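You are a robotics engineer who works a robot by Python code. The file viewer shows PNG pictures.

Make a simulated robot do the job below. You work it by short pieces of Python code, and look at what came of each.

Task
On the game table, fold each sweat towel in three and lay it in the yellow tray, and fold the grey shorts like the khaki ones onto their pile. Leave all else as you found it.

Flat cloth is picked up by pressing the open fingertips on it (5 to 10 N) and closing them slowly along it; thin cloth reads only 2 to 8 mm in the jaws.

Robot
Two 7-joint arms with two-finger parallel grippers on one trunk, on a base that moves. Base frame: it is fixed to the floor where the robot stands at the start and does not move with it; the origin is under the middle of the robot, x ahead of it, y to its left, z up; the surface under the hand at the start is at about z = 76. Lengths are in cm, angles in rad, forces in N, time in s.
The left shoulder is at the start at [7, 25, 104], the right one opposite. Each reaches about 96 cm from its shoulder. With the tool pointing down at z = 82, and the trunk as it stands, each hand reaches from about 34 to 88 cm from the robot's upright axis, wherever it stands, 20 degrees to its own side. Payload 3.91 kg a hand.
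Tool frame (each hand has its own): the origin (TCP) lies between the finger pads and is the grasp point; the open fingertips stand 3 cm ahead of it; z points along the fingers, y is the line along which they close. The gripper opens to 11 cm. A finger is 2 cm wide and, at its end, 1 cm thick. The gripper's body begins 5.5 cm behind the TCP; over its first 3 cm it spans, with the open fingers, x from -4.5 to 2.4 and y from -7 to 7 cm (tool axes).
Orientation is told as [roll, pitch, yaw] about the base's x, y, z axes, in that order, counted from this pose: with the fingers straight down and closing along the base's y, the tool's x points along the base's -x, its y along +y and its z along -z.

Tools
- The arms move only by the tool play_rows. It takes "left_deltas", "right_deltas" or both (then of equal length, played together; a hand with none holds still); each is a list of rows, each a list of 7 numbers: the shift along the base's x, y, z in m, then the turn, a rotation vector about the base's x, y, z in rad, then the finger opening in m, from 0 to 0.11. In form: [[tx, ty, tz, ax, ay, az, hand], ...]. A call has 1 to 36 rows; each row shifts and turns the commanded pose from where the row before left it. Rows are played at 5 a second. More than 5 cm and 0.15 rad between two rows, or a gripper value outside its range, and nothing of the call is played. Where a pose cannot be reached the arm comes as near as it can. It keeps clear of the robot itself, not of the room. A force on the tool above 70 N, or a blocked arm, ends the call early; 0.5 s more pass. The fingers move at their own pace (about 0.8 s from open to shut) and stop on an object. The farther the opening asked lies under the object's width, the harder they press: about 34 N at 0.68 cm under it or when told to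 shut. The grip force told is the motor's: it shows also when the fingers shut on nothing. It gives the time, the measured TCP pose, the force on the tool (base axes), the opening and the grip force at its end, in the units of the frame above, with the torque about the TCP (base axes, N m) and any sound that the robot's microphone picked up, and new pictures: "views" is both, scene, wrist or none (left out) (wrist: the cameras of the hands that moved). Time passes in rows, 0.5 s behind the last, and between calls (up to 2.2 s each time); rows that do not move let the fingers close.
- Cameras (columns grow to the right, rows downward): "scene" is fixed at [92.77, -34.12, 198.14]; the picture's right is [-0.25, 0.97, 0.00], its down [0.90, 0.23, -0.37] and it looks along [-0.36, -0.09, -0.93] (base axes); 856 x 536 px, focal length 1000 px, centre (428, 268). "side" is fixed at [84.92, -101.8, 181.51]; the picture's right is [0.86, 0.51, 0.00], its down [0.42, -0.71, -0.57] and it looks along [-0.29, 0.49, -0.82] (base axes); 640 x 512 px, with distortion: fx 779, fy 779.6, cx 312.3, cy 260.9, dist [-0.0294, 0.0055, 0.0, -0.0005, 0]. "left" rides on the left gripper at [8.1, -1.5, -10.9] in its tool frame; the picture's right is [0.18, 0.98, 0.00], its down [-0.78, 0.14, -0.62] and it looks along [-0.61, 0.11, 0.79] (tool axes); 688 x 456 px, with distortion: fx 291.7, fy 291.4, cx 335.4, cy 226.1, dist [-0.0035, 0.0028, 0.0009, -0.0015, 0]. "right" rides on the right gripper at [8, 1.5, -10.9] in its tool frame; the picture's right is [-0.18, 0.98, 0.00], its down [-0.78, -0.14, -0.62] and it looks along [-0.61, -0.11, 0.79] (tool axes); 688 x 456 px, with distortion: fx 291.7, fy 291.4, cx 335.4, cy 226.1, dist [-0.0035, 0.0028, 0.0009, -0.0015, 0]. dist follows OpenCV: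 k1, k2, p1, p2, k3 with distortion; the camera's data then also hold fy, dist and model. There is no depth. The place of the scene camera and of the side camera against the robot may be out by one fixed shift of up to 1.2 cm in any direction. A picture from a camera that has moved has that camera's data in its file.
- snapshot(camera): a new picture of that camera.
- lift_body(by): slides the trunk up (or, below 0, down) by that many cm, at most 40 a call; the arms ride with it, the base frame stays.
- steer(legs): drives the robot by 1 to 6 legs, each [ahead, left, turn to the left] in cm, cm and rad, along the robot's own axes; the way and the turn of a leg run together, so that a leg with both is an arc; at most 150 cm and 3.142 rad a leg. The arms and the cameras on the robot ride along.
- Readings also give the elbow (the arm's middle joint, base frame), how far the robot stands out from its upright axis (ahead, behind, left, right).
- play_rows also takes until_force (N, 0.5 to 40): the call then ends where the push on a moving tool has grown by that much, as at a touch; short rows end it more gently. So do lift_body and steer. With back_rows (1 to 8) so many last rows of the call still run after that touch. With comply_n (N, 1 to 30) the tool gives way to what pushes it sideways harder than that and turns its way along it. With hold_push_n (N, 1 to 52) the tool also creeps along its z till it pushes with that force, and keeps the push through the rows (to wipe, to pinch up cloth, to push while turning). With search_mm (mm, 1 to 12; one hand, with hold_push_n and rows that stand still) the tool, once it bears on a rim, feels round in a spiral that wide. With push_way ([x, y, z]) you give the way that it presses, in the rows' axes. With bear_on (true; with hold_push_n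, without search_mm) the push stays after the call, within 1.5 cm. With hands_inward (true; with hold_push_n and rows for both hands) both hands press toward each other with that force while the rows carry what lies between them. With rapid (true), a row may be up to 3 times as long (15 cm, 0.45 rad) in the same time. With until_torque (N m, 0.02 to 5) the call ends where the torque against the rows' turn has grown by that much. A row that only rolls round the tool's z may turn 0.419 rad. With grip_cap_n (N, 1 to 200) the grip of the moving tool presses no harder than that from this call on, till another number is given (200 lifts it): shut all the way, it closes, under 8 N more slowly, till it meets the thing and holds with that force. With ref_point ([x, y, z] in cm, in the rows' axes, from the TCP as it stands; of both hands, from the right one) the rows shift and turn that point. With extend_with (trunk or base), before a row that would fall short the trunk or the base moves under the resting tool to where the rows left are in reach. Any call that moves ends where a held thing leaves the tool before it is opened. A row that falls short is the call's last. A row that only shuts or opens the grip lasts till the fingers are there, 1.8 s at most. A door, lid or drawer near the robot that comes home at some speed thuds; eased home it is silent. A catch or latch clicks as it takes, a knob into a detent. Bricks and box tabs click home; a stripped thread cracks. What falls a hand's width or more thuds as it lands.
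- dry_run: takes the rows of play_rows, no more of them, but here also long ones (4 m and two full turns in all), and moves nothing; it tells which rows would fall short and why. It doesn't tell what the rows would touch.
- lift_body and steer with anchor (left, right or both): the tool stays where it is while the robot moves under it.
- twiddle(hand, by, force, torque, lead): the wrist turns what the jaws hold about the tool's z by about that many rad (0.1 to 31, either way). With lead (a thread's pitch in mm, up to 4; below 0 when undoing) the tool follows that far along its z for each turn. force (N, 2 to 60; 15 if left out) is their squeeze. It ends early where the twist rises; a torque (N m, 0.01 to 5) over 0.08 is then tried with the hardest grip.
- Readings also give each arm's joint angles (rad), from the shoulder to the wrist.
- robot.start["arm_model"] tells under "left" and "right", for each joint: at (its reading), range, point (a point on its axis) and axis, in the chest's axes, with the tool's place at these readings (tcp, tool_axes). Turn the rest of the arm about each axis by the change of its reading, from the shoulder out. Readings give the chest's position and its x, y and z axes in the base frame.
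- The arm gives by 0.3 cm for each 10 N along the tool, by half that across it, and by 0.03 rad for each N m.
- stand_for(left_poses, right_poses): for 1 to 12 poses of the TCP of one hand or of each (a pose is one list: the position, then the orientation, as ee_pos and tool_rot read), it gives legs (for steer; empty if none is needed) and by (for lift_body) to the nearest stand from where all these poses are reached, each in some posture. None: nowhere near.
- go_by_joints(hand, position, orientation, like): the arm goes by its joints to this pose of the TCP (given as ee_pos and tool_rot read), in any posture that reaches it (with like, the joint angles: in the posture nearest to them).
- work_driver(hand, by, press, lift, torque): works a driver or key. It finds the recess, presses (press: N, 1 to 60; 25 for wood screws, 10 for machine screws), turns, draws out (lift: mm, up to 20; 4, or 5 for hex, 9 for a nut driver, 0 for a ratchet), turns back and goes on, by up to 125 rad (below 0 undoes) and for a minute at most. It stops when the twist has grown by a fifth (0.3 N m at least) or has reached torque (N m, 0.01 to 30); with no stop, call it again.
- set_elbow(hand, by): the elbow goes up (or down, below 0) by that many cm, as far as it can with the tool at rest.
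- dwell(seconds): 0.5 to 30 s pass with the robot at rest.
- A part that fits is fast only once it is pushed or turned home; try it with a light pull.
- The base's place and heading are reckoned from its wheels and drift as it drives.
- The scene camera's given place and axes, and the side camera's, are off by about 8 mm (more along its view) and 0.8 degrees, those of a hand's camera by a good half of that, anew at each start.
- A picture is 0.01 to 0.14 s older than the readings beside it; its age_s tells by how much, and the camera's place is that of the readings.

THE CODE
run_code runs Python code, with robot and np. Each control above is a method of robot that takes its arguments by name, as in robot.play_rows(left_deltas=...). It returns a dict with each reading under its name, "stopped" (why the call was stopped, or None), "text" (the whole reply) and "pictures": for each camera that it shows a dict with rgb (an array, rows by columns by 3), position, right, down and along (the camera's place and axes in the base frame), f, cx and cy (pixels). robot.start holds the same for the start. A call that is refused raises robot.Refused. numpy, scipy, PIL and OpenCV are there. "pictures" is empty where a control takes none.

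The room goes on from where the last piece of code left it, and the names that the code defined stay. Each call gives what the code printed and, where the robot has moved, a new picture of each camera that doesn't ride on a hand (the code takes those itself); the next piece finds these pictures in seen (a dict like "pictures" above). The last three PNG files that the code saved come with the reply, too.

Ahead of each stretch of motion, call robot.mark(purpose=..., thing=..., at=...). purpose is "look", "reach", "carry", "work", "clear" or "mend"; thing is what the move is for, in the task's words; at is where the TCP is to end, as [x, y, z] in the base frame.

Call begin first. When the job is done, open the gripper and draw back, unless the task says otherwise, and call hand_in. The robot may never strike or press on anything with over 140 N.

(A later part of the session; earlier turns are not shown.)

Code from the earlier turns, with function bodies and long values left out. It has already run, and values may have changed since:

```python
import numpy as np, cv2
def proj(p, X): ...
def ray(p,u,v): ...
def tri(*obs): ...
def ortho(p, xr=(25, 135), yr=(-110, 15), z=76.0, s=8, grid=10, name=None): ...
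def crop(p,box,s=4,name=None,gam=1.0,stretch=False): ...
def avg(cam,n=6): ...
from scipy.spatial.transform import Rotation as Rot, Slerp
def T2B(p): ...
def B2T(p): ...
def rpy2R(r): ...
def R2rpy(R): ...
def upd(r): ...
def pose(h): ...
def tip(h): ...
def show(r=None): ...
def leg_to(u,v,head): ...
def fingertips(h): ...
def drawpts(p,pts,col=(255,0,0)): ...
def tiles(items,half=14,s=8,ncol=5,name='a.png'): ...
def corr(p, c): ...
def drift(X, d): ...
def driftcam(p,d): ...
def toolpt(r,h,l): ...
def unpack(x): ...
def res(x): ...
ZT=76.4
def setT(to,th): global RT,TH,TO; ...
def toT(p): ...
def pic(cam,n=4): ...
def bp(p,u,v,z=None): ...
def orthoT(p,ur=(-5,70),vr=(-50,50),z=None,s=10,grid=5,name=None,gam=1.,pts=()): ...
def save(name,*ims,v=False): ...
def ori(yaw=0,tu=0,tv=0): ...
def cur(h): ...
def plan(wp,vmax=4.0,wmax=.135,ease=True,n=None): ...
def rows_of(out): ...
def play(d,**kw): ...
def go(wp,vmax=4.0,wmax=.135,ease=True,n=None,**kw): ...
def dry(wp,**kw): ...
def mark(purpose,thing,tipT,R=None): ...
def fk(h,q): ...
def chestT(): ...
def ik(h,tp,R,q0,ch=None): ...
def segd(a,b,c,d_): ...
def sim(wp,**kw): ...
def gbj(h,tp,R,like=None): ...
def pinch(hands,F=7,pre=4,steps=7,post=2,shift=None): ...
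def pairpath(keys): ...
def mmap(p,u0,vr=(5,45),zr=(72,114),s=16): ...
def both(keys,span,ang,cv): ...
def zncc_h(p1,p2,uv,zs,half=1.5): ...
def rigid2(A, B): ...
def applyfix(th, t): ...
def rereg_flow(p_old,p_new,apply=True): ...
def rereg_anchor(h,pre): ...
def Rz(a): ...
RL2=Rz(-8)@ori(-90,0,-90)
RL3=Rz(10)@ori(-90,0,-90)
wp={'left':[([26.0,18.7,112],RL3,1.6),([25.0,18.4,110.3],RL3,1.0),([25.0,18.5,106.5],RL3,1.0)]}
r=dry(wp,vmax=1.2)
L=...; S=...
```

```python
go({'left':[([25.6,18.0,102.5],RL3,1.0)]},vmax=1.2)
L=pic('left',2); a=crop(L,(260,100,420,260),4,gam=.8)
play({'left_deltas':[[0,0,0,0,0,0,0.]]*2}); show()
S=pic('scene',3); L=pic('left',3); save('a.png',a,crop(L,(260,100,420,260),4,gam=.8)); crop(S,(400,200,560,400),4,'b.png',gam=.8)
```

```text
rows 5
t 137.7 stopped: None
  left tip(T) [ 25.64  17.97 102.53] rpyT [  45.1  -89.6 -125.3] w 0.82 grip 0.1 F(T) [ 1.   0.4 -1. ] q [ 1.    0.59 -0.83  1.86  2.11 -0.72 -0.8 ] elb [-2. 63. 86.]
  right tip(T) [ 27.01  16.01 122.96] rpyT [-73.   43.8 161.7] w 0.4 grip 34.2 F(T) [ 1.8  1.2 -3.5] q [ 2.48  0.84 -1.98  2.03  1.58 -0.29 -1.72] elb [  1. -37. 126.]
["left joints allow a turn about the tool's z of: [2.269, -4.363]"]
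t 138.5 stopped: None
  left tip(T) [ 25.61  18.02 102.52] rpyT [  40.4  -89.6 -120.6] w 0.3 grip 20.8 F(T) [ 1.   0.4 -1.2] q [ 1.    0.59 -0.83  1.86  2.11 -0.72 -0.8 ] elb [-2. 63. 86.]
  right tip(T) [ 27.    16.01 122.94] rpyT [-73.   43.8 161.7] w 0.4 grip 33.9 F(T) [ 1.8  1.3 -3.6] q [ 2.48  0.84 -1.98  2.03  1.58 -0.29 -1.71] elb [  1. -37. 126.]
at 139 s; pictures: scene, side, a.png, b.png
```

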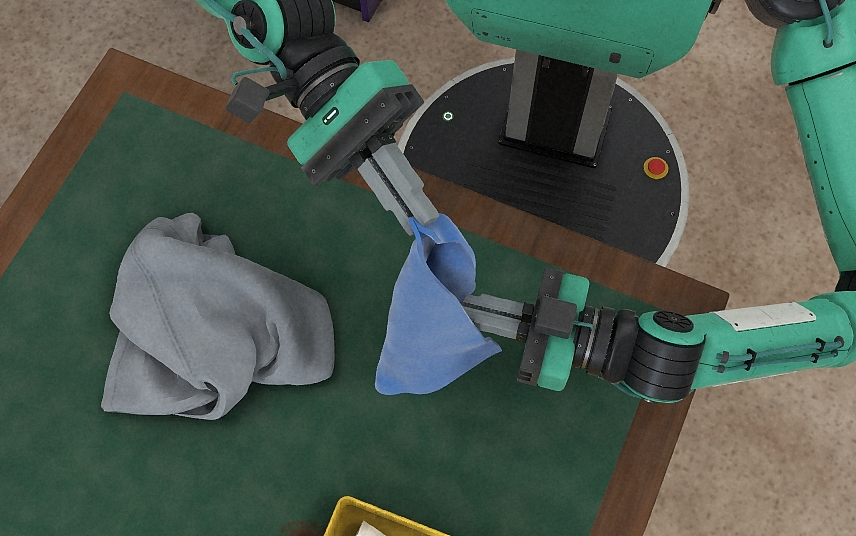

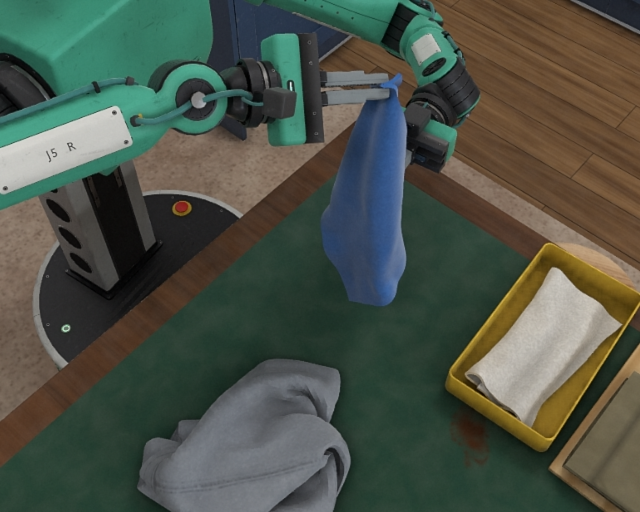

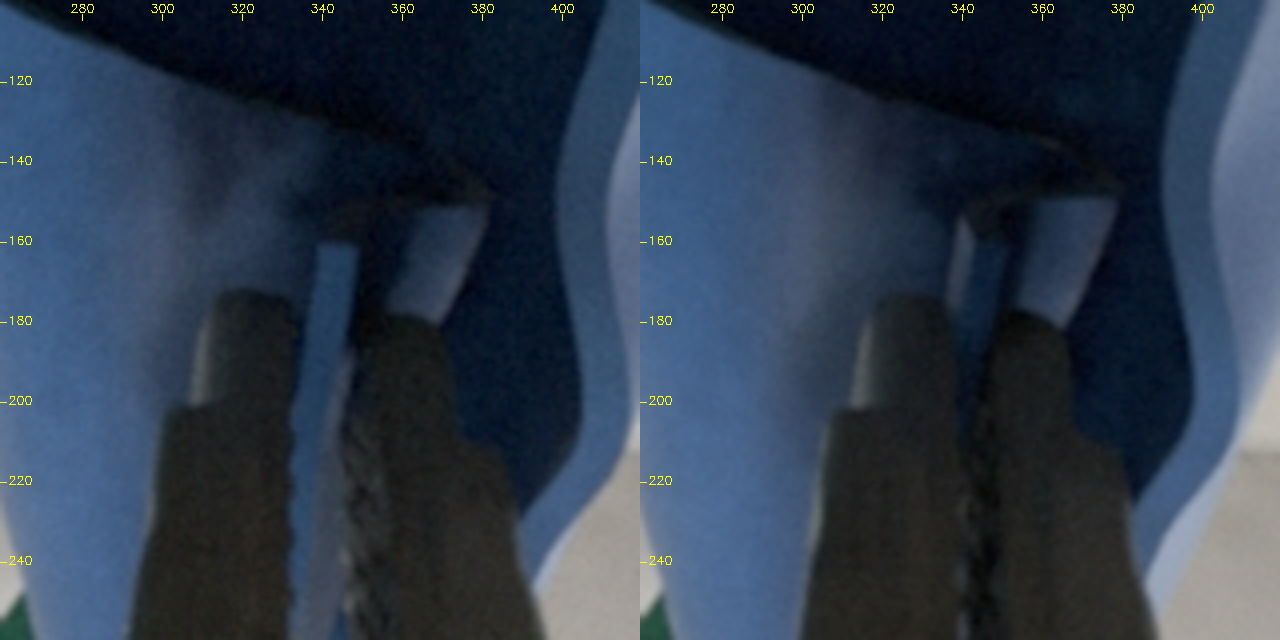

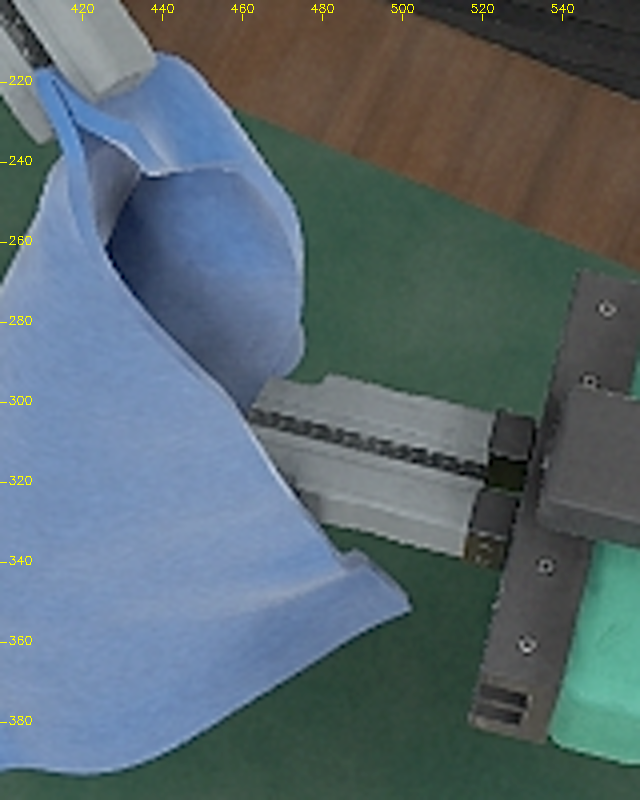

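```python
def slerpR(A,B,s): return Slerp([0,1],Rot.from_matrix([A,B]))([s]).as_matrix()[0]
pL,RLc,_=cur('left'); pR,RRc,_=cur('right'); RLf=ori(-90,0); RRf=ori(90,0)
wp={'left':[],'right':[]}
for s,ang,zr in[(.3,30,121),(.65,62,117.5),(1,90,112.5)]:
    pr=np.array([27+5*s,16-1*s,zr]); a=np.radians(ang); pl=pr+20.3*np.array([-.06*(1-s),np.sin(a),-np.cos(a)])
    wp['right'].append((pr,slerpR(RRc,RRf,s),0)); wp['left'].append((pl,slerpR(RLc,RLf,s),0))
r=dry(wp,vmax=2.5); sim(wp,vmax=2.5)
if 'short' not in r['text']:
    mark('work','blue sweat towel',[32,25,112.5]); go(wp,vmax=2.5)
    S=pic('scene',2); D=pic('side',2); L=pic('left',2); R_=pic('right',2); save('a.png',L,R_,v=True); save('b.png',mmap(S,32),mmap(D,32))
```

```text
18 every row is in reach
2  l e0.0 q[ 1.1  0.6 -0.9  1.8  2.1 -0.8 -0.7] elb[-1. 65. 90.] r e0.0 q[ 2.5  0.8 -2.   2.   1.5 -0.4 -1.5] elb[  1. -35. 128.] gap 20.4
5  l e0.0 q[ 1.3  0.7 -0.9  1.7  2.1 -1.1 -0.7] elb[-0. 67. 96.] r e0.0 q[ 2.6  0.7 -2.1  1.9  1.7 -0.7 -1.2] elb[ -0. -31. 132.] gap 20.3
8  l e0.0 q[ 1.5  0.7 -1.   1.6  2.  -1.4 -0.7] elb[  1.  66. 102.] r e0.0 q[ 2.6  0.5 -2.1  1.8  1.9 -0.9 -1.1] elb[  0. -27. 134.] gap 20.3
11  l e0.0 q[ 1.6  0.6 -1.1  1.4  2.  -1.6 -0.7] elb[  3.  64. 108.] r e0.0 q[ 2.6  0.4 -2.1  1.6  2.1 -1.1 -0.9] elb[  2. -22. 135.] gap 20.3
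14  l e0.0 q[ 1.8  0.5 -1.2  1.3  1.9 -1.9 -0.8] elb[  4.  60. 113.] r e0.0 q[ 2.5  0.3 -2.1  1.4  2.3 -1.4 -0.8] elb[  5. -17. 135.] gap 20.1
17  l e0.0 q[ 1.9  0.4 -1.4  1.1  1.8 -2.  -0.8] elb[  5.  56. 118.] r e0.0 q[ 2.4  0.2 -2.2  1.2  2.4 -1.6 -0.7] elb[  8. -14. 132.] gap 20.3
18  l e0.0 q[ 2.   0.4 -1.4  1.1  1.8 -2.  -0.9] elb[  5.  56. 119.] r e0.0 q[ 2.4  0.2 -2.2  1.2  2.4 -1.6 -0.7] elb[  8. -13. 132.] gap 20.3
rows 18
t 143.9 stopped: None
  left tip(T) [ 32.03  35.29 112.39] rpyT [  0.2  -0.2 -89.9] w 0.3 grip 20.9 F(T) [ 0.1 -0.1 -0.2] q [ 2.07  0.38 -1.59  1.15  1.94 -1.89 -0.88] elb [  3.  56. 122.]
  right tip(T) [ 32.11  14.92 112.58] rpyT [-0.2  0.2 90.2] w 0.4 grip 33.6 F(T) [-0.6  0.9 -0.2] q [ 2.36  0.22 -2.09  1.2   2.38 -1.62 -0.64] elb [  8. -14. 131.]
["left joints allow a turn about the tool's z of: [2.094, -4.189]", "right joints allow a turn about the tool's z of: [3.84, -2.443]"]
at 144 s; pictures: scene, side, a.png, b.png
```

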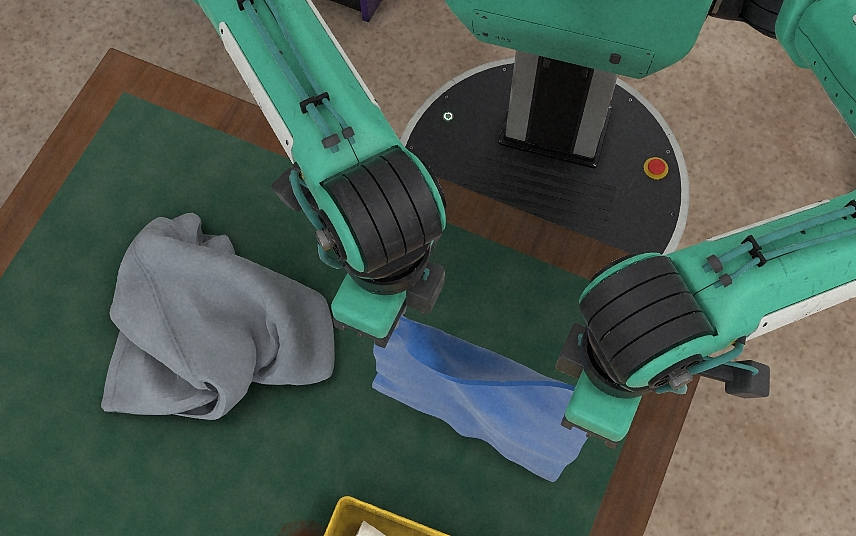

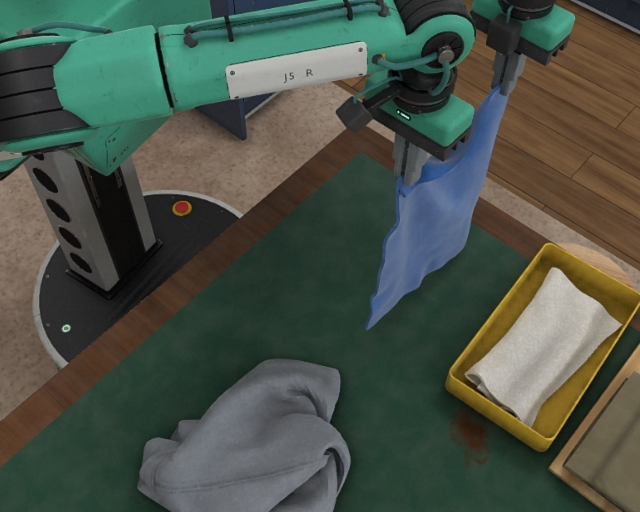

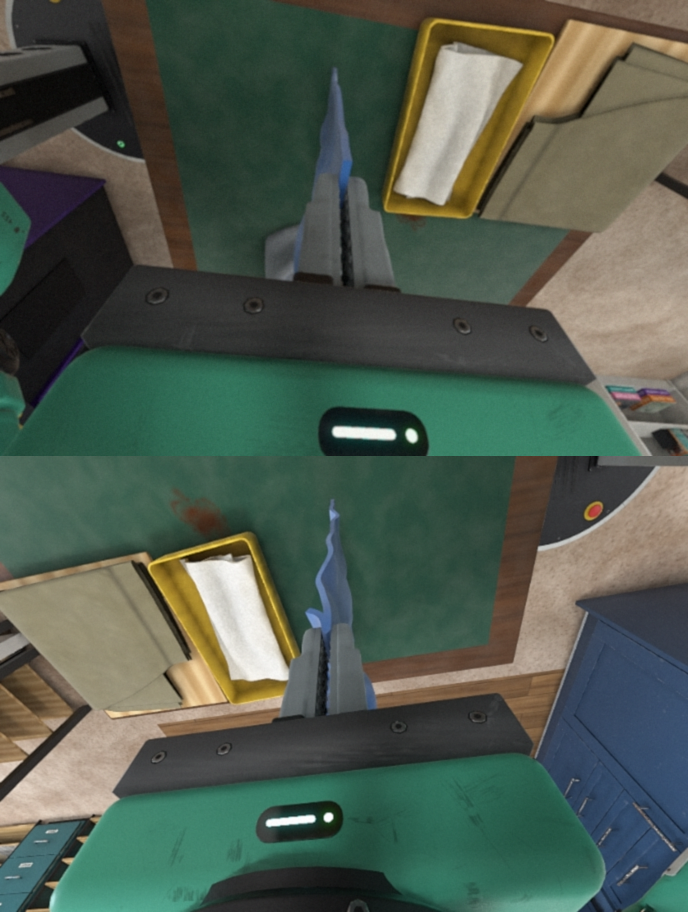

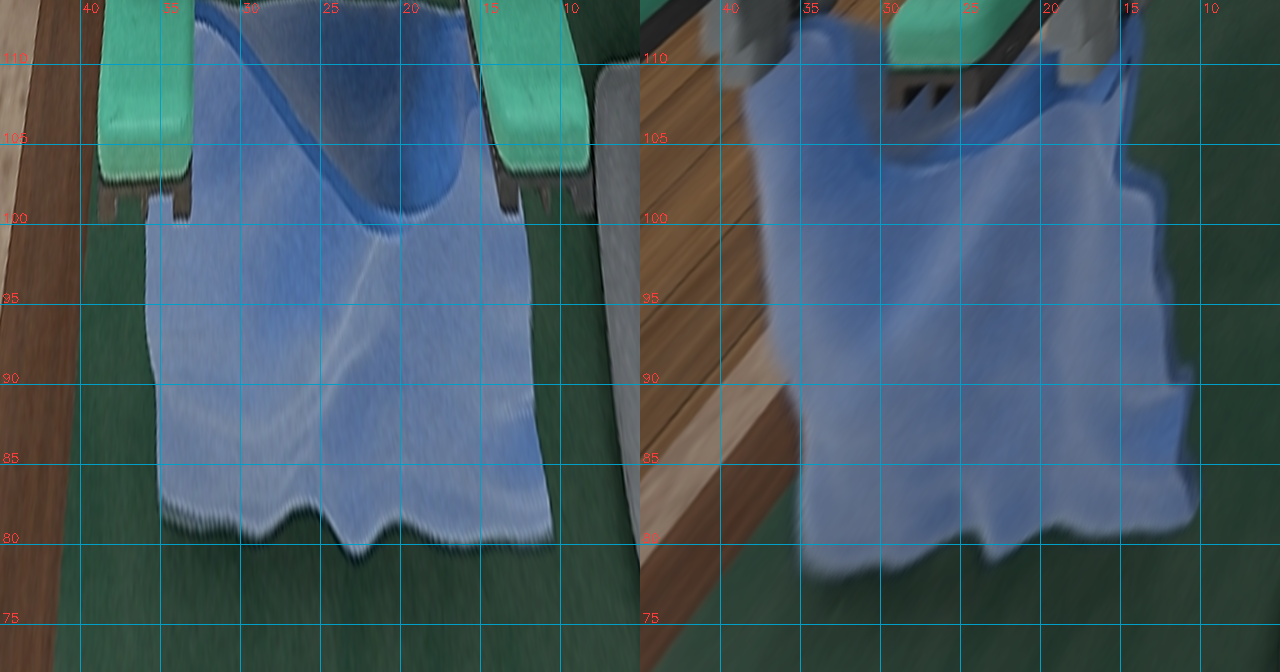

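```python
def lr(keys,vl,vr,dz=0,du=0,yl=-90,yr=90,w=0):
    return {'left':[([k[0]+du,vl,k[1]+dz],ori(yl,k[2] if len(k)>2 else 0),w) for k in keys],'right':[([k[0],vr,k[1]],ori(yr,k[2] if len(k)>2 else 0),w) for k in keys]}
wp=lr([(33,109),(30,105.8),(21,97.3),(11,87.6)],36.5,15.2,dz=2.6)
r=dry(wp,vmax=2.5)
if 'short' not in r['text']:
    mark('work','blue sweat towel',[11,25.8,88]); go(wp,vmax=2.5)
    S=pic('scene'); D=pic('side'); L=pic('left'); R_=pic('right'); save('a.png',L,R_,v=True)
    save('b.png',orthoT(S,(3,42),(5,45),s=14),orthoT(D,(3,42),(5,45),s=14))
```

```text
16 every row is in reach
rows 16
t 150.0 stopped: None
  left tip(T) [10.94 36.51 90.17] rpyT [  0.   -0.3 -89.9] w 0.3 grip 20.8 F(T) [-0.1 -0.4 -0.1] q [ 1.94  0.82 -1.74  2.18  1.83 -1.51 -0.39] elb [ -5.  70. 114.]
  right tip(T) [10.93 15.24 87.63] rpyT [-0.1 -0.1 89.5] w 0.4 grip 34.5 F(T) [-0.5  0.2  0. ] q [ 2.37  0.25 -2.21  2.12  2.15 -0.92  0.  ] elb [  9. -15. 131.]
["left joints allow a turn about the tool's z of: [2.618, -3.491]", "right joints allow a turn about the tool's z of: [3.491, -3.142]"]
at 150 s; pictures: scene, side, a.png, b.png
```

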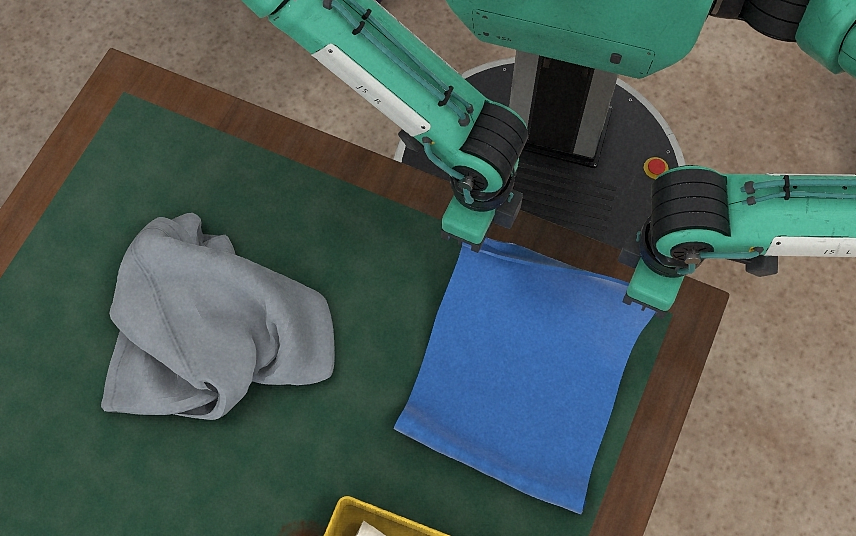

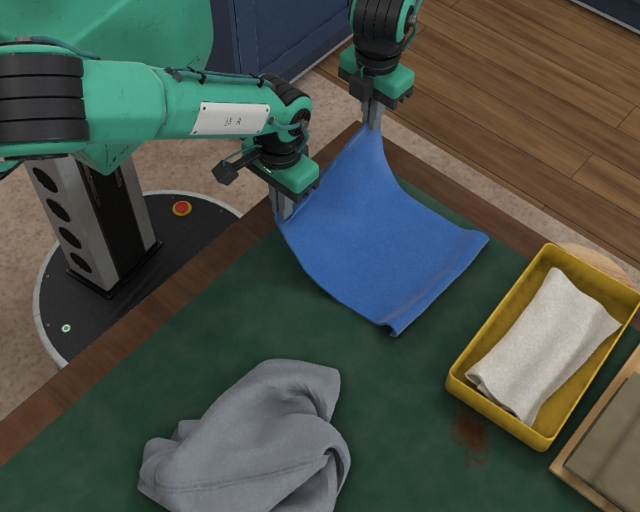

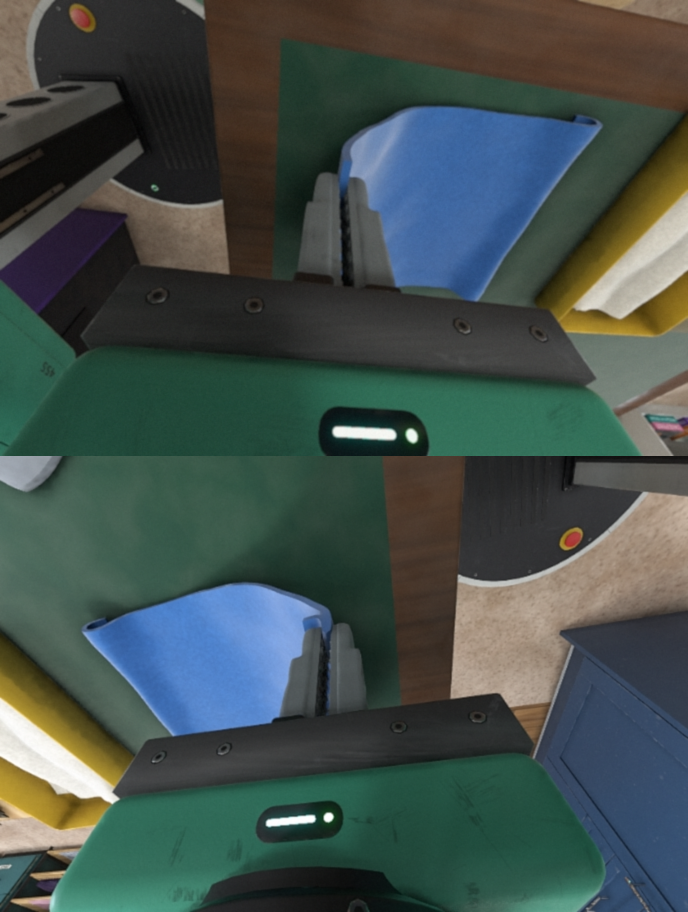

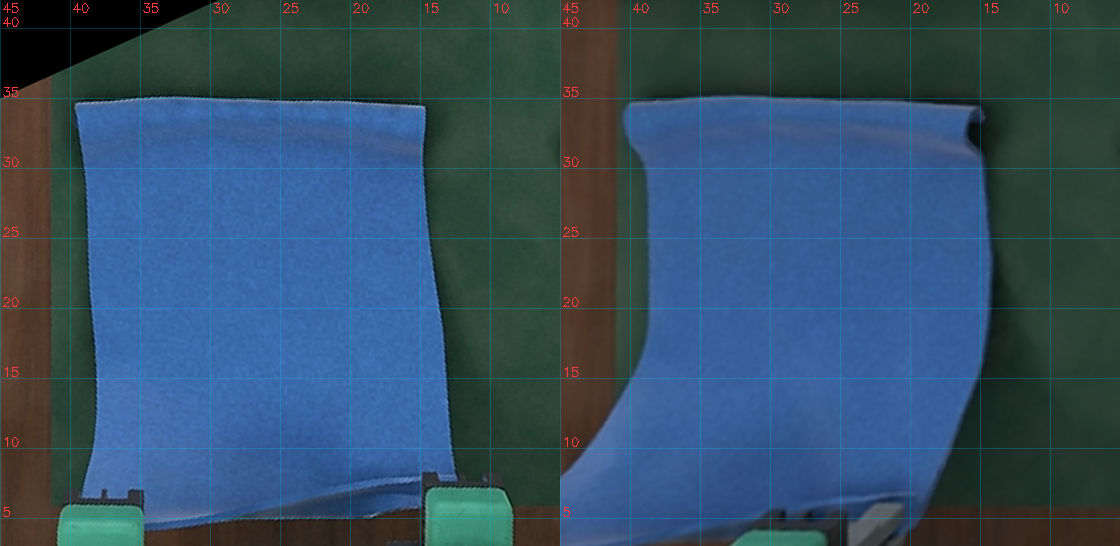

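```python
wp=lr([(7.5,86.3),(3.8,85.5)],36.5,15.2,dz=2.0,du=-1.3)
r=dry(wp,vmax=2)
if 'short' not in r['text']:
    mark('work','blue sweat towel',[4,25.8,86]); go(wp,vmax=2)
    S=pic('scene'); D=pic('side'); L=pic('left'); R_=pic('right'); save('a.png',L,R_,v=True)
    save('b.png',orthoT(S,(0,42),(5,45),s=14),orthoT(D,(0,42),(5,45),s=14))
```

```text
6 every row is in reach
rows 6
t 151.8 stopped: None
  left tip(T) [ 2.59 36.53 87.52] rpyT [ -0.3   0.1 -90.3] w 0.3 grip 21.2 F(T) [ 0.4 -0.2  0. ] q [ 1.93  0.91 -1.75  2.43  1.8  -1.48 -0.23] elb [ -8.  72. 113.]
  right tip(T) [ 3.84 15.23 85.39] rpyT [ 0.2 -0.3 90.3] w 0.4 grip 33.7 F(T) [-0.   0.6  0. ] q [ 2.41  0.16 -2.19  2.28  2.11 -0.78  0.19] elb [  7. -12. 133.]
["left joints allow a turn about the tool's z of: [2.793, -3.491]", "right joints allow a turn about the tool's z of: [3.491, -3.316]"]
at 152 s; pictures: scene, side, a.png, b.png
```

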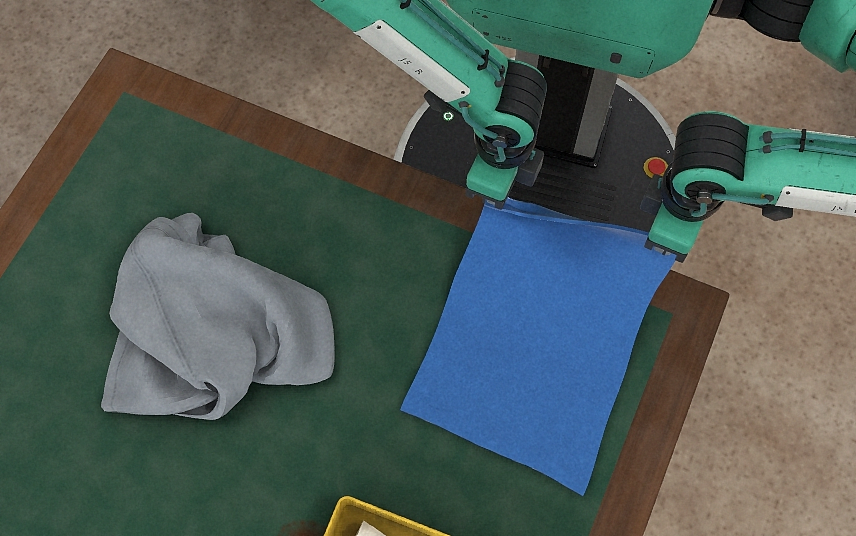

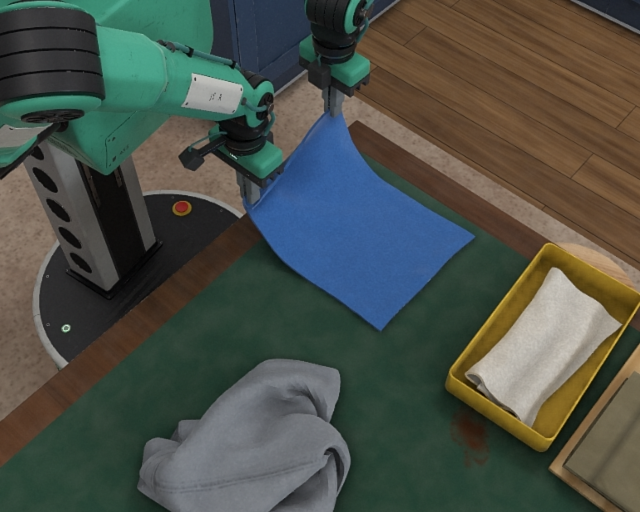

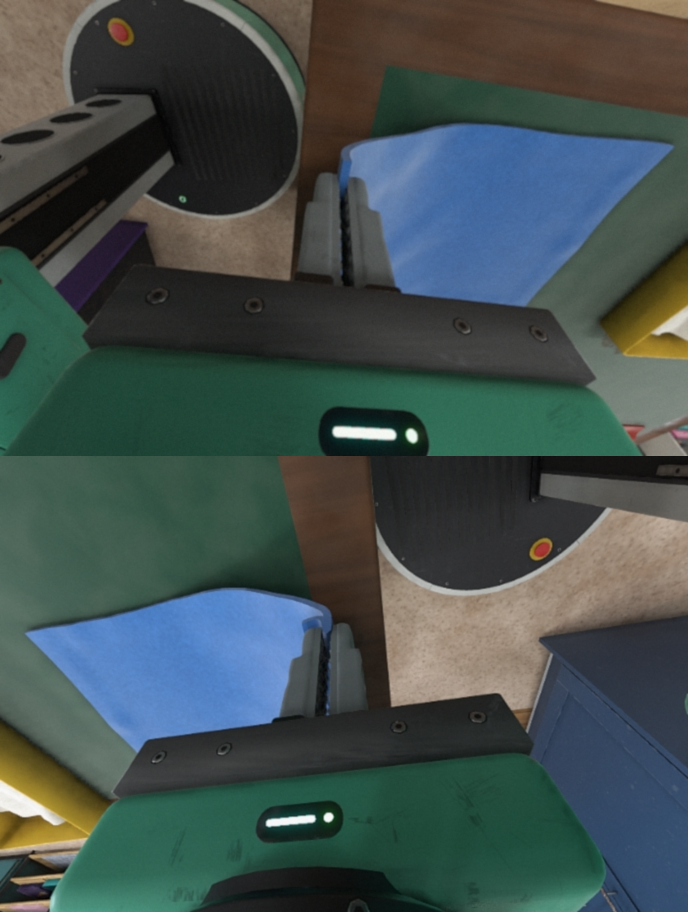

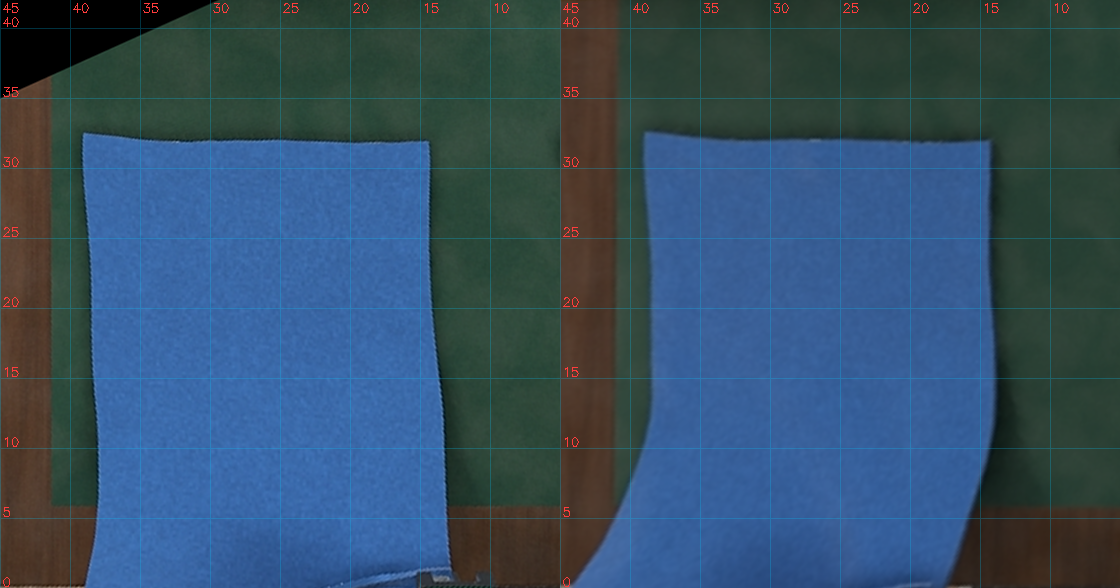

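```python
wp={'left':[([8.8,36.4,89],ori(-90,-5),0),([13.3,36.4,83.8],ori(-90,-22),0),([17.9,36.4,78.2],ori(-90,-42),0)],
    'right':[([8.6,15.3,86.6],ori(90,0),0),([12,15.4,82.6],ori(90,-3),0),([15.7,15.5,77.6],ori(90,-5),0)]}
r=dry(wp,vmax=2)
if 'short' not in r['text']:
    mark('work','blue sweat towel',[16.8,26,77.8]); go(wp,vmax=2)
    mark('clear','blue sweat towel',[12,26,83])
    wp={'left':[([18.3,36.4,78.4],ori(-90,-42),1.5),([19.3,36.4,79.0],ori(-90,-41),2.4)],'right':[([16.5,15.5,77.4],ori(90,-3),2.0),([17.6,15.5,77.4],ori(90,0),4.6)]}
    play(rows_of(plan(wp,n=4,ease=False)))
    wp={'left':[([21,36.4,81.3],ori(-90,-32),2.8),([17,36.2,84],ori(-90,-12),3.4),([11.5,36.1,83],ori(-90,0),3.8)],'right':[([17.6,15.5,81],ori(90,0),4.6),([15,15.6,83.5],ori(90,0),4.2),([11.5,15.7,83],ori(90,0),3.8)]}
    go(wp,vmax=3)
    S=pic('scene'); D=pic('side'); L=pic('left'); R_=pic('right'); save('a.png',L,R_,v=True)
    save('b.png',orthoT(S,(0,42),(5,45),s=14,z=ZT+.6),orthoT(D,(0,42),(5,45),s=14,z=ZT+.6))
```

```text
12 every row is in reach
rows 12
t 154.8 stopped: None
  left tip(T) [17.75 36.35 78.23] rpyT [-41.5   0.2 -90.1] w 0.26 grip 21.1 F(T) [-0.2 -0.6  0.1] q [ 1.61  0.48 -1.86  1.44  2.14 -1.82 -0.78] elb [  6.  60. 105.]
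  right tip(T) [15.71 15.45 77.86] rpyT [ 4.5 -0.1 90.2] w 0.4 grip 34.3 F(T) [0.1 0.  6.2] q [ 2.06  0.27 -2.23  1.96  1.97 -0.95 -0.05] elb [ 15. -15. 121.]
["left joints allow a turn about the tool's z of: [2.269, -4.014]", "right joints allow a turn about the tool's z of: [3.316, -2.967]"]
rows 8
t 158.1 stopped: None
  left tip(T) [11.51 36.19 83.06] rpyT [  0.4  -0.2 -90. ] w 3.56 grip 0.1 F(T) [0.3 0.1 0.2] q [ 1.83  0.8  -1.83  2.19  1.67 -1.41 -0.36] elb [ -4.  70. 111.]
  right tip(T) [11.54 15.73 83.04] rpyT [ 0.   0.  90.4] w 3.86 grip 0.0 F(T) [-0.5  0.3  0.3] q [ 2.18  0.27 -2.15  2.11  1.95 -0.97  0.11] elb [ 13. -15. 125.]
["left joints allow a turn about the tool's z of: [2.618, -3.316]", "right joints allow a turn about the tool's z of: [3.491, -3.142]"]
at 158 s; pictures: scene, side, a.png, b.png
```

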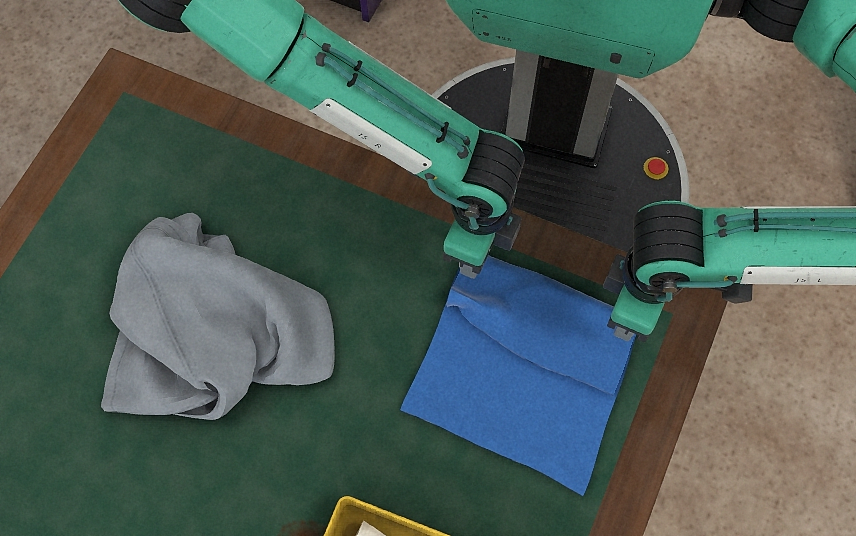

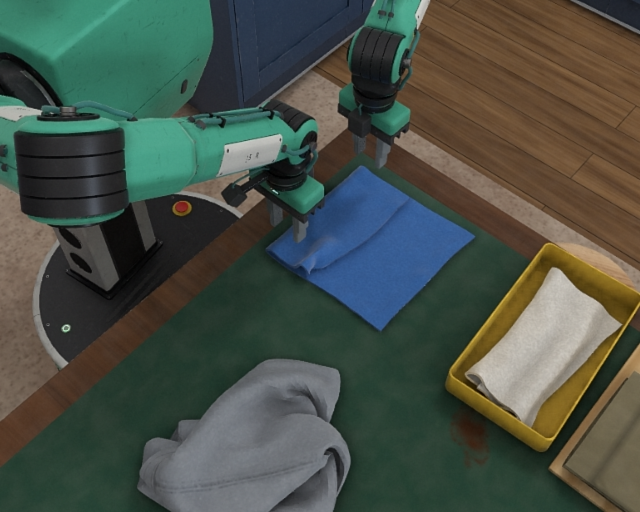

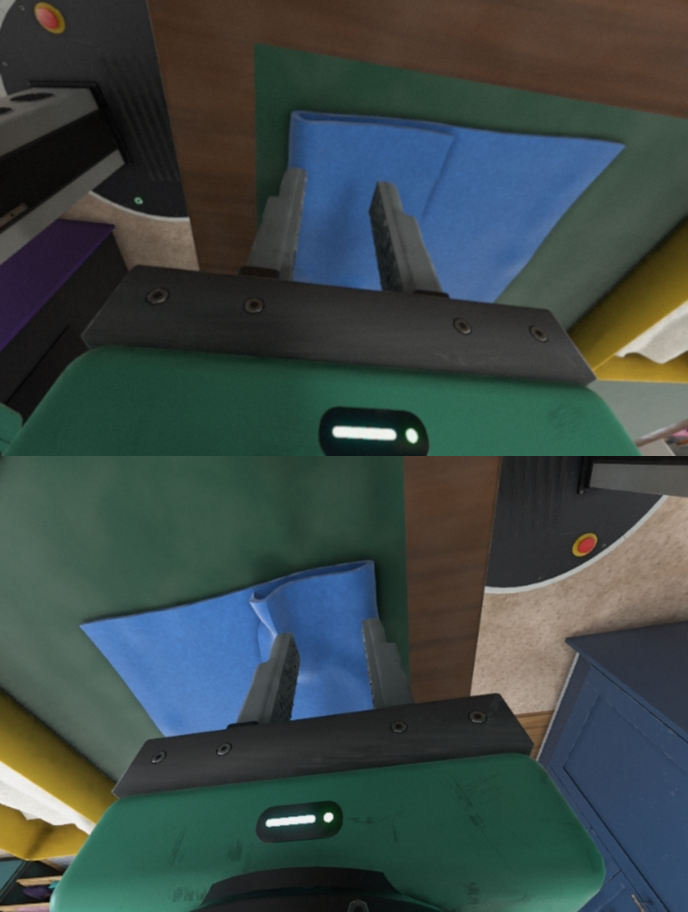

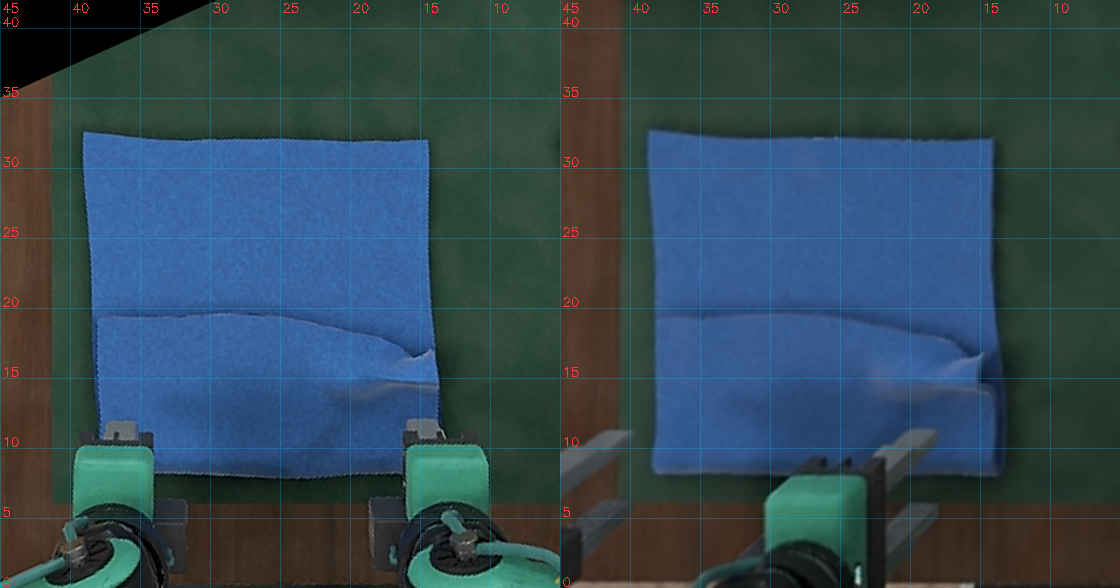

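```python
wp={'left':[([9.5,35.9,80],ori(-90),3.8),([9.3,35.9,77.3],ori(-90),3.8)],'right':[([9.5,15.7,80],ori(90),3.8),([9.3,15.7,77.3],ori(90),3.8)]}
mark('reach','blue sweat towel',[9.3,25.8,77]); go(wp,vmax=2)
pinch(['left','right'],F=5,pre=5,steps=9,post=1,shift={'left':[1.4,-.1,0],'right':[1.4,.1,0]})
L=pic('left'); R_=pic('right'); save('a.png',crop(L,(230,80,470,280),3,gam=.8),crop(R_,(230,80,470,280),3,gam=.8))
```

```text
rows 5
t 160.2 stopped: None
  left tip(T) [ 9.39 35.89 77.27] rpyT [  0.2  -0.1 -90. ] w 3.56 grip 0.1 F(T) [0.1 0.  0. ] q [ 1.73  0.81 -1.89  2.24  1.52 -1.34 -0.29] elb [ -3.  70. 108.]
  right tip(T) [ 9.24 15.67 77.31] rpyT [ 0.1  0.  89.8] w 3.86 grip 0.0 F(T) [-0.2  0.3  0.3] q [ 2.12  0.19 -2.23  2.15  1.8  -0.86  0.27] elb [ 14. -12. 123.]
["left joints allow a turn about the tool's z of: [2.618, -3.316]", "right joints allow a turn about the tool's z of: [3.142, -3.316]"]
t 163.6 stopped: None
  left tip(T) [10.68 35.64 76.75] rpyT [ -0.1  -0.4 -89.8] w 0.43 grip 33.9 F(T) [-3.  -2.1  6.2] q [ 1.71  0.79 -1.88  2.2   1.53 -1.34 -0.31] elb [ -3.  69. 107.]
  right tip(T) [10.51 15.74 76.8 ] rpyT [-0.2  0.1 89.8] w 0.4 grip 34.2 F(T) [-3.5 -0.2  5.6] q [ 2.09  0.2  -2.24  2.12  1.8  -0.87  0.24] elb [ 15. -12. 123.]
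[]
at 164 s; pictures: scene, side, a.png
```

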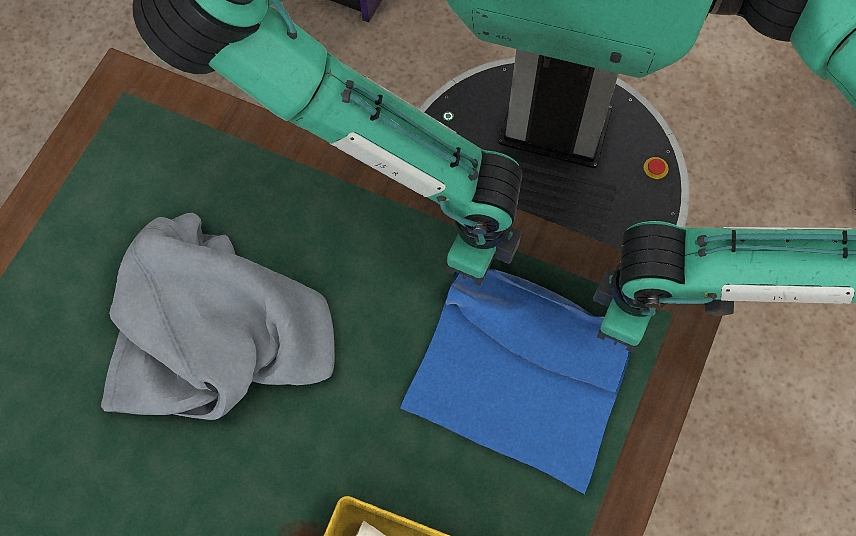

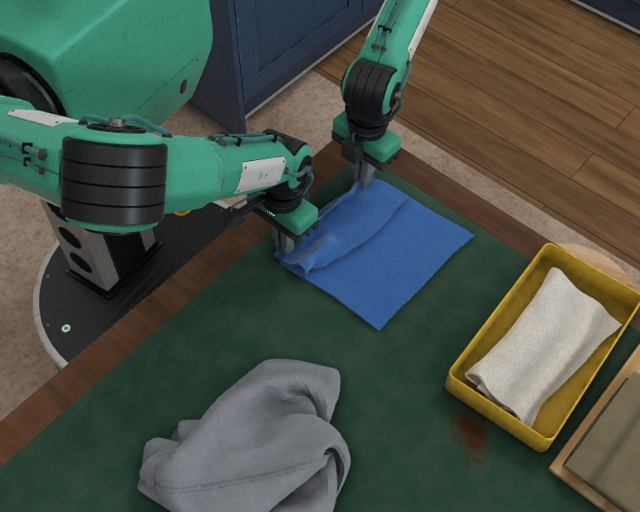

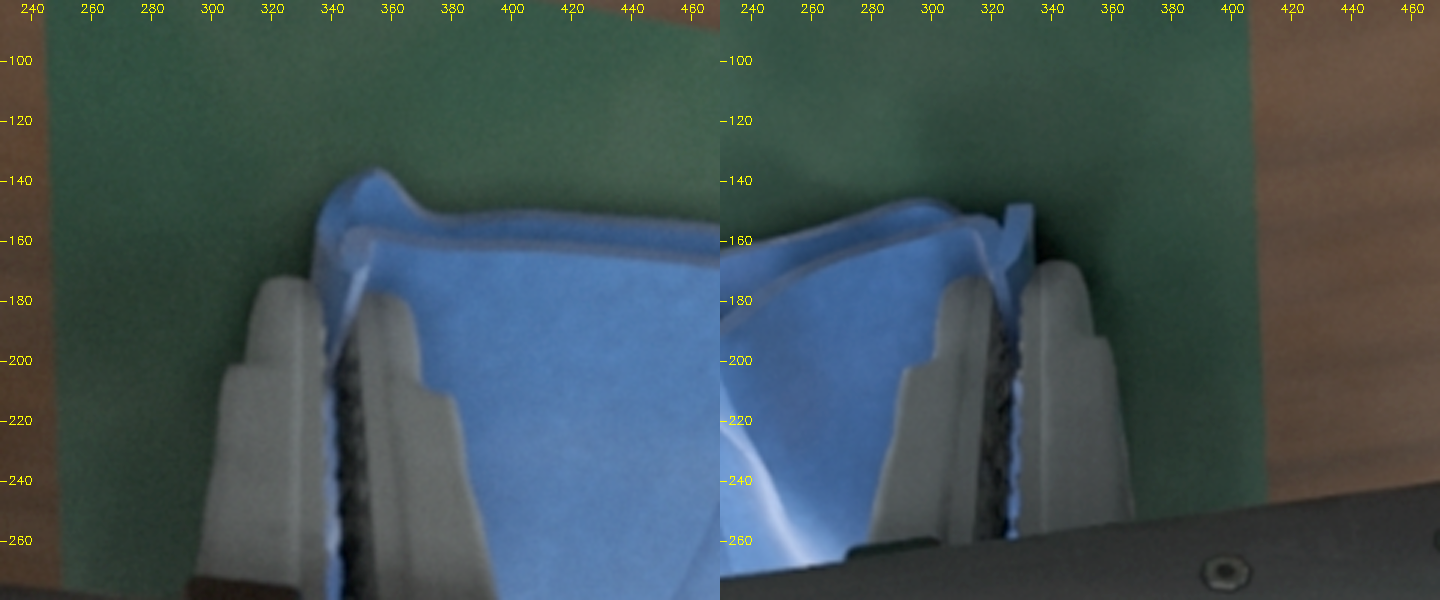

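```python
wp=lr([(11.9,80.5,0),(16.1,85.4,0),(20.4,87.3,-3),(22.2,84.9,-8),(26,81.2,-22),(29.4,78.6,-36)],35.8,15.8)
for i,k in enumerate(wp['left']): k[0][1]+=.6*i/5
for i,k in enumerate(wp['right']): k[0][1]+=.5*i/5
r=dry(wp,vmax=2)
if 'short' not in r['text']:
    mark('work','blue sweat towel',[29.4,26,78.6]); go(wp,vmax=2)
    L=pic('left'); R_=pic('right'); save('a.png',crop(L,(150,40,510,300),2,gam=.8),crop(R_,(180,40,540,300),2,gam=.8))
```

```text
16 every row is in reach
rows 16
t 167.4 stopped: None
  left tip(T) [29.53 36.46 78.32] rpyT [-35.9   0.1 -90.1] w 0.4 grip 33.9 F(T) [ 0.1 -0.7  0.1] q [ 1.58  0.27 -1.83  0.96  2.04 -1.91 -1.02] elb [ 10.  53. 104.]
  right tip(T) [29.5  16.31 78.48] rpyT [35.5  0.  90. ] w 0.4 grip 34.3 F(T) [ 0.1 -1.1 -0.4] q [ 1.7   0.18 -2.06  1.06  2.4  -1.63 -0.71] elb [ 19. -11. 108.]
["left joints allow a turn about the tool's z of: [1.92, -4.189]", "right joints allow a turn about the tool's z of: [3.84, -2.443]"]
at 167 s; pictures: scene, side, a.png
```

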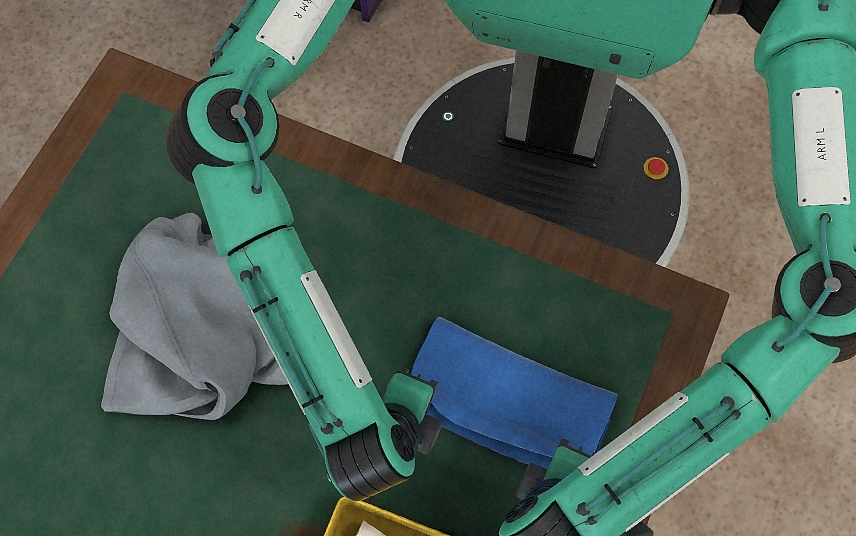

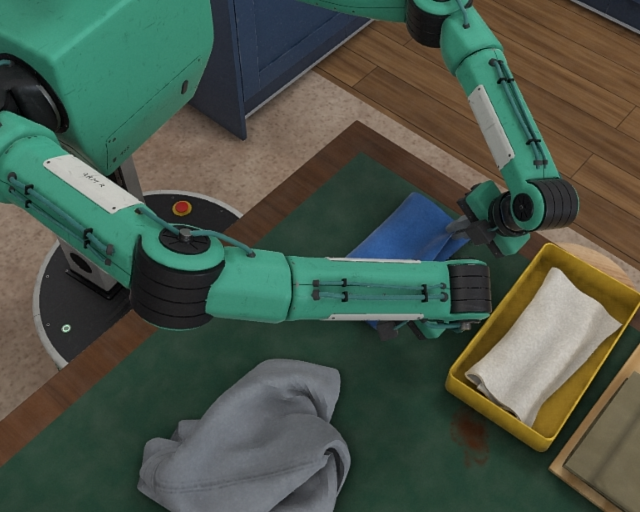

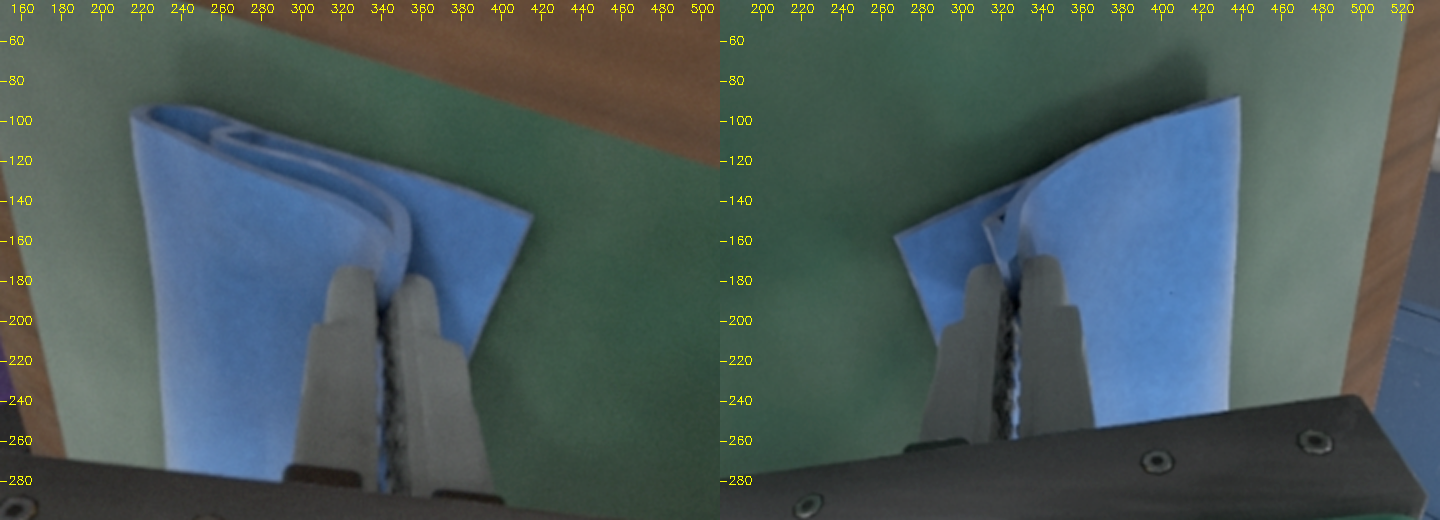

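```python
S=pic('scene',2); print([bp(S,*uv,z=ZT+1).round(1) for uv in[(440,317),(617,394)]])
go(lr([(30.9,78.5,-36)],36.5,16.3),vmax=1)
L=pic('left',2); a=crop(L,(150,40,510,300),2,gam=.8)
mark('clear','blue sweat towel',[24,26,83])
o=lr([(31.3,78.8,-36),(32,79.4,-35)],36.5,16.3)
for h in o: o[h]=[(p,R,w) for (p,R,_),w in zip(o[h],(1.8,3.0))]
play(rows_of(plan(o,n=3,ease=False)))
o=lr([(33.2,81.8,-28),(29.5,84,-12),(23.5,83,4)],36.3,16.1)
for h in o: o[h]=[(p,R,w) for (p,R,_),w in zip(o[h],(3.4,4.2,5.2))]
go(o,vmax=3)
S=pic('scene'); D=pic('side'); L=pic('left'); R_=pic('right'); save('a.png',a,crop(L,(220,40,580,300),2,gam=.8)); crop(R_,(100,40,460,300),3,'c.png',gam=.8)
save('b.png',orthoT(S,(12,40),(5,45),s=14,z=ZT+1),orthoT(D,(12,40),(5,45),s=14,z=ZT+1))
```

```text
[array([18.9, 14.1, 77.4]), array([19.2, 38.5, 77.4])]
rows 3
t 168.6 stopped: None
  left tip(T) [30.88 36.52 78.59] rpyT [-35.8   0.1 -90.1] w 0.4 grip 33.9 F(T) [ 0.  -0.6  0.3] q [ 1.57  0.24 -1.82  0.88  2.02 -1.93 -1.07] elb [ 10.  51. 104.]
  right tip(T) [30.91 16.3  78.47] rpyT [36.5 -0.1 90. ] w 0.4 grip 34.1 F(T) [-0.2 -1.1 -0.6] q [ 1.68  0.16 -2.05  0.97  2.41 -1.69 -0.75] elb [ 19. -10. 107.]
["left joints allow a turn about the tool's z of: [1.92, -4.189]", "right joints allow a turn about the tool's z of: [3.84, -2.269]"]
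rows 7
t 172.5 stopped: None
  left tip(T) [23.41 36.27 83.01] rpyT [  4.   -0.4 -89.9] w 5.08 grip 0.0 F(T) [0.1 0.  0.1] q [ 1.8   0.68 -1.83  1.86  1.65 -1.37 -0.55] elb [  0.  66. 111.]
  right tip(T) [23.41 15.99 83.03] rpyT [-3.7 -0.2 90. ] w 5.31 grip 0.1 F(T) [-0.2  0.3  0. ] q [ 2.11  0.29 -2.2   1.84  1.94 -1.03 -0.13] elb [ 14. -16. 123.]
["left joints allow a turn about the tool's z of: [2.443, -3.491]", "right joints allow a turn about the tool's z of: [3.316, -2.967]"]
at 173 s; pictures: scene, side, a.png, c.png, b.png
```

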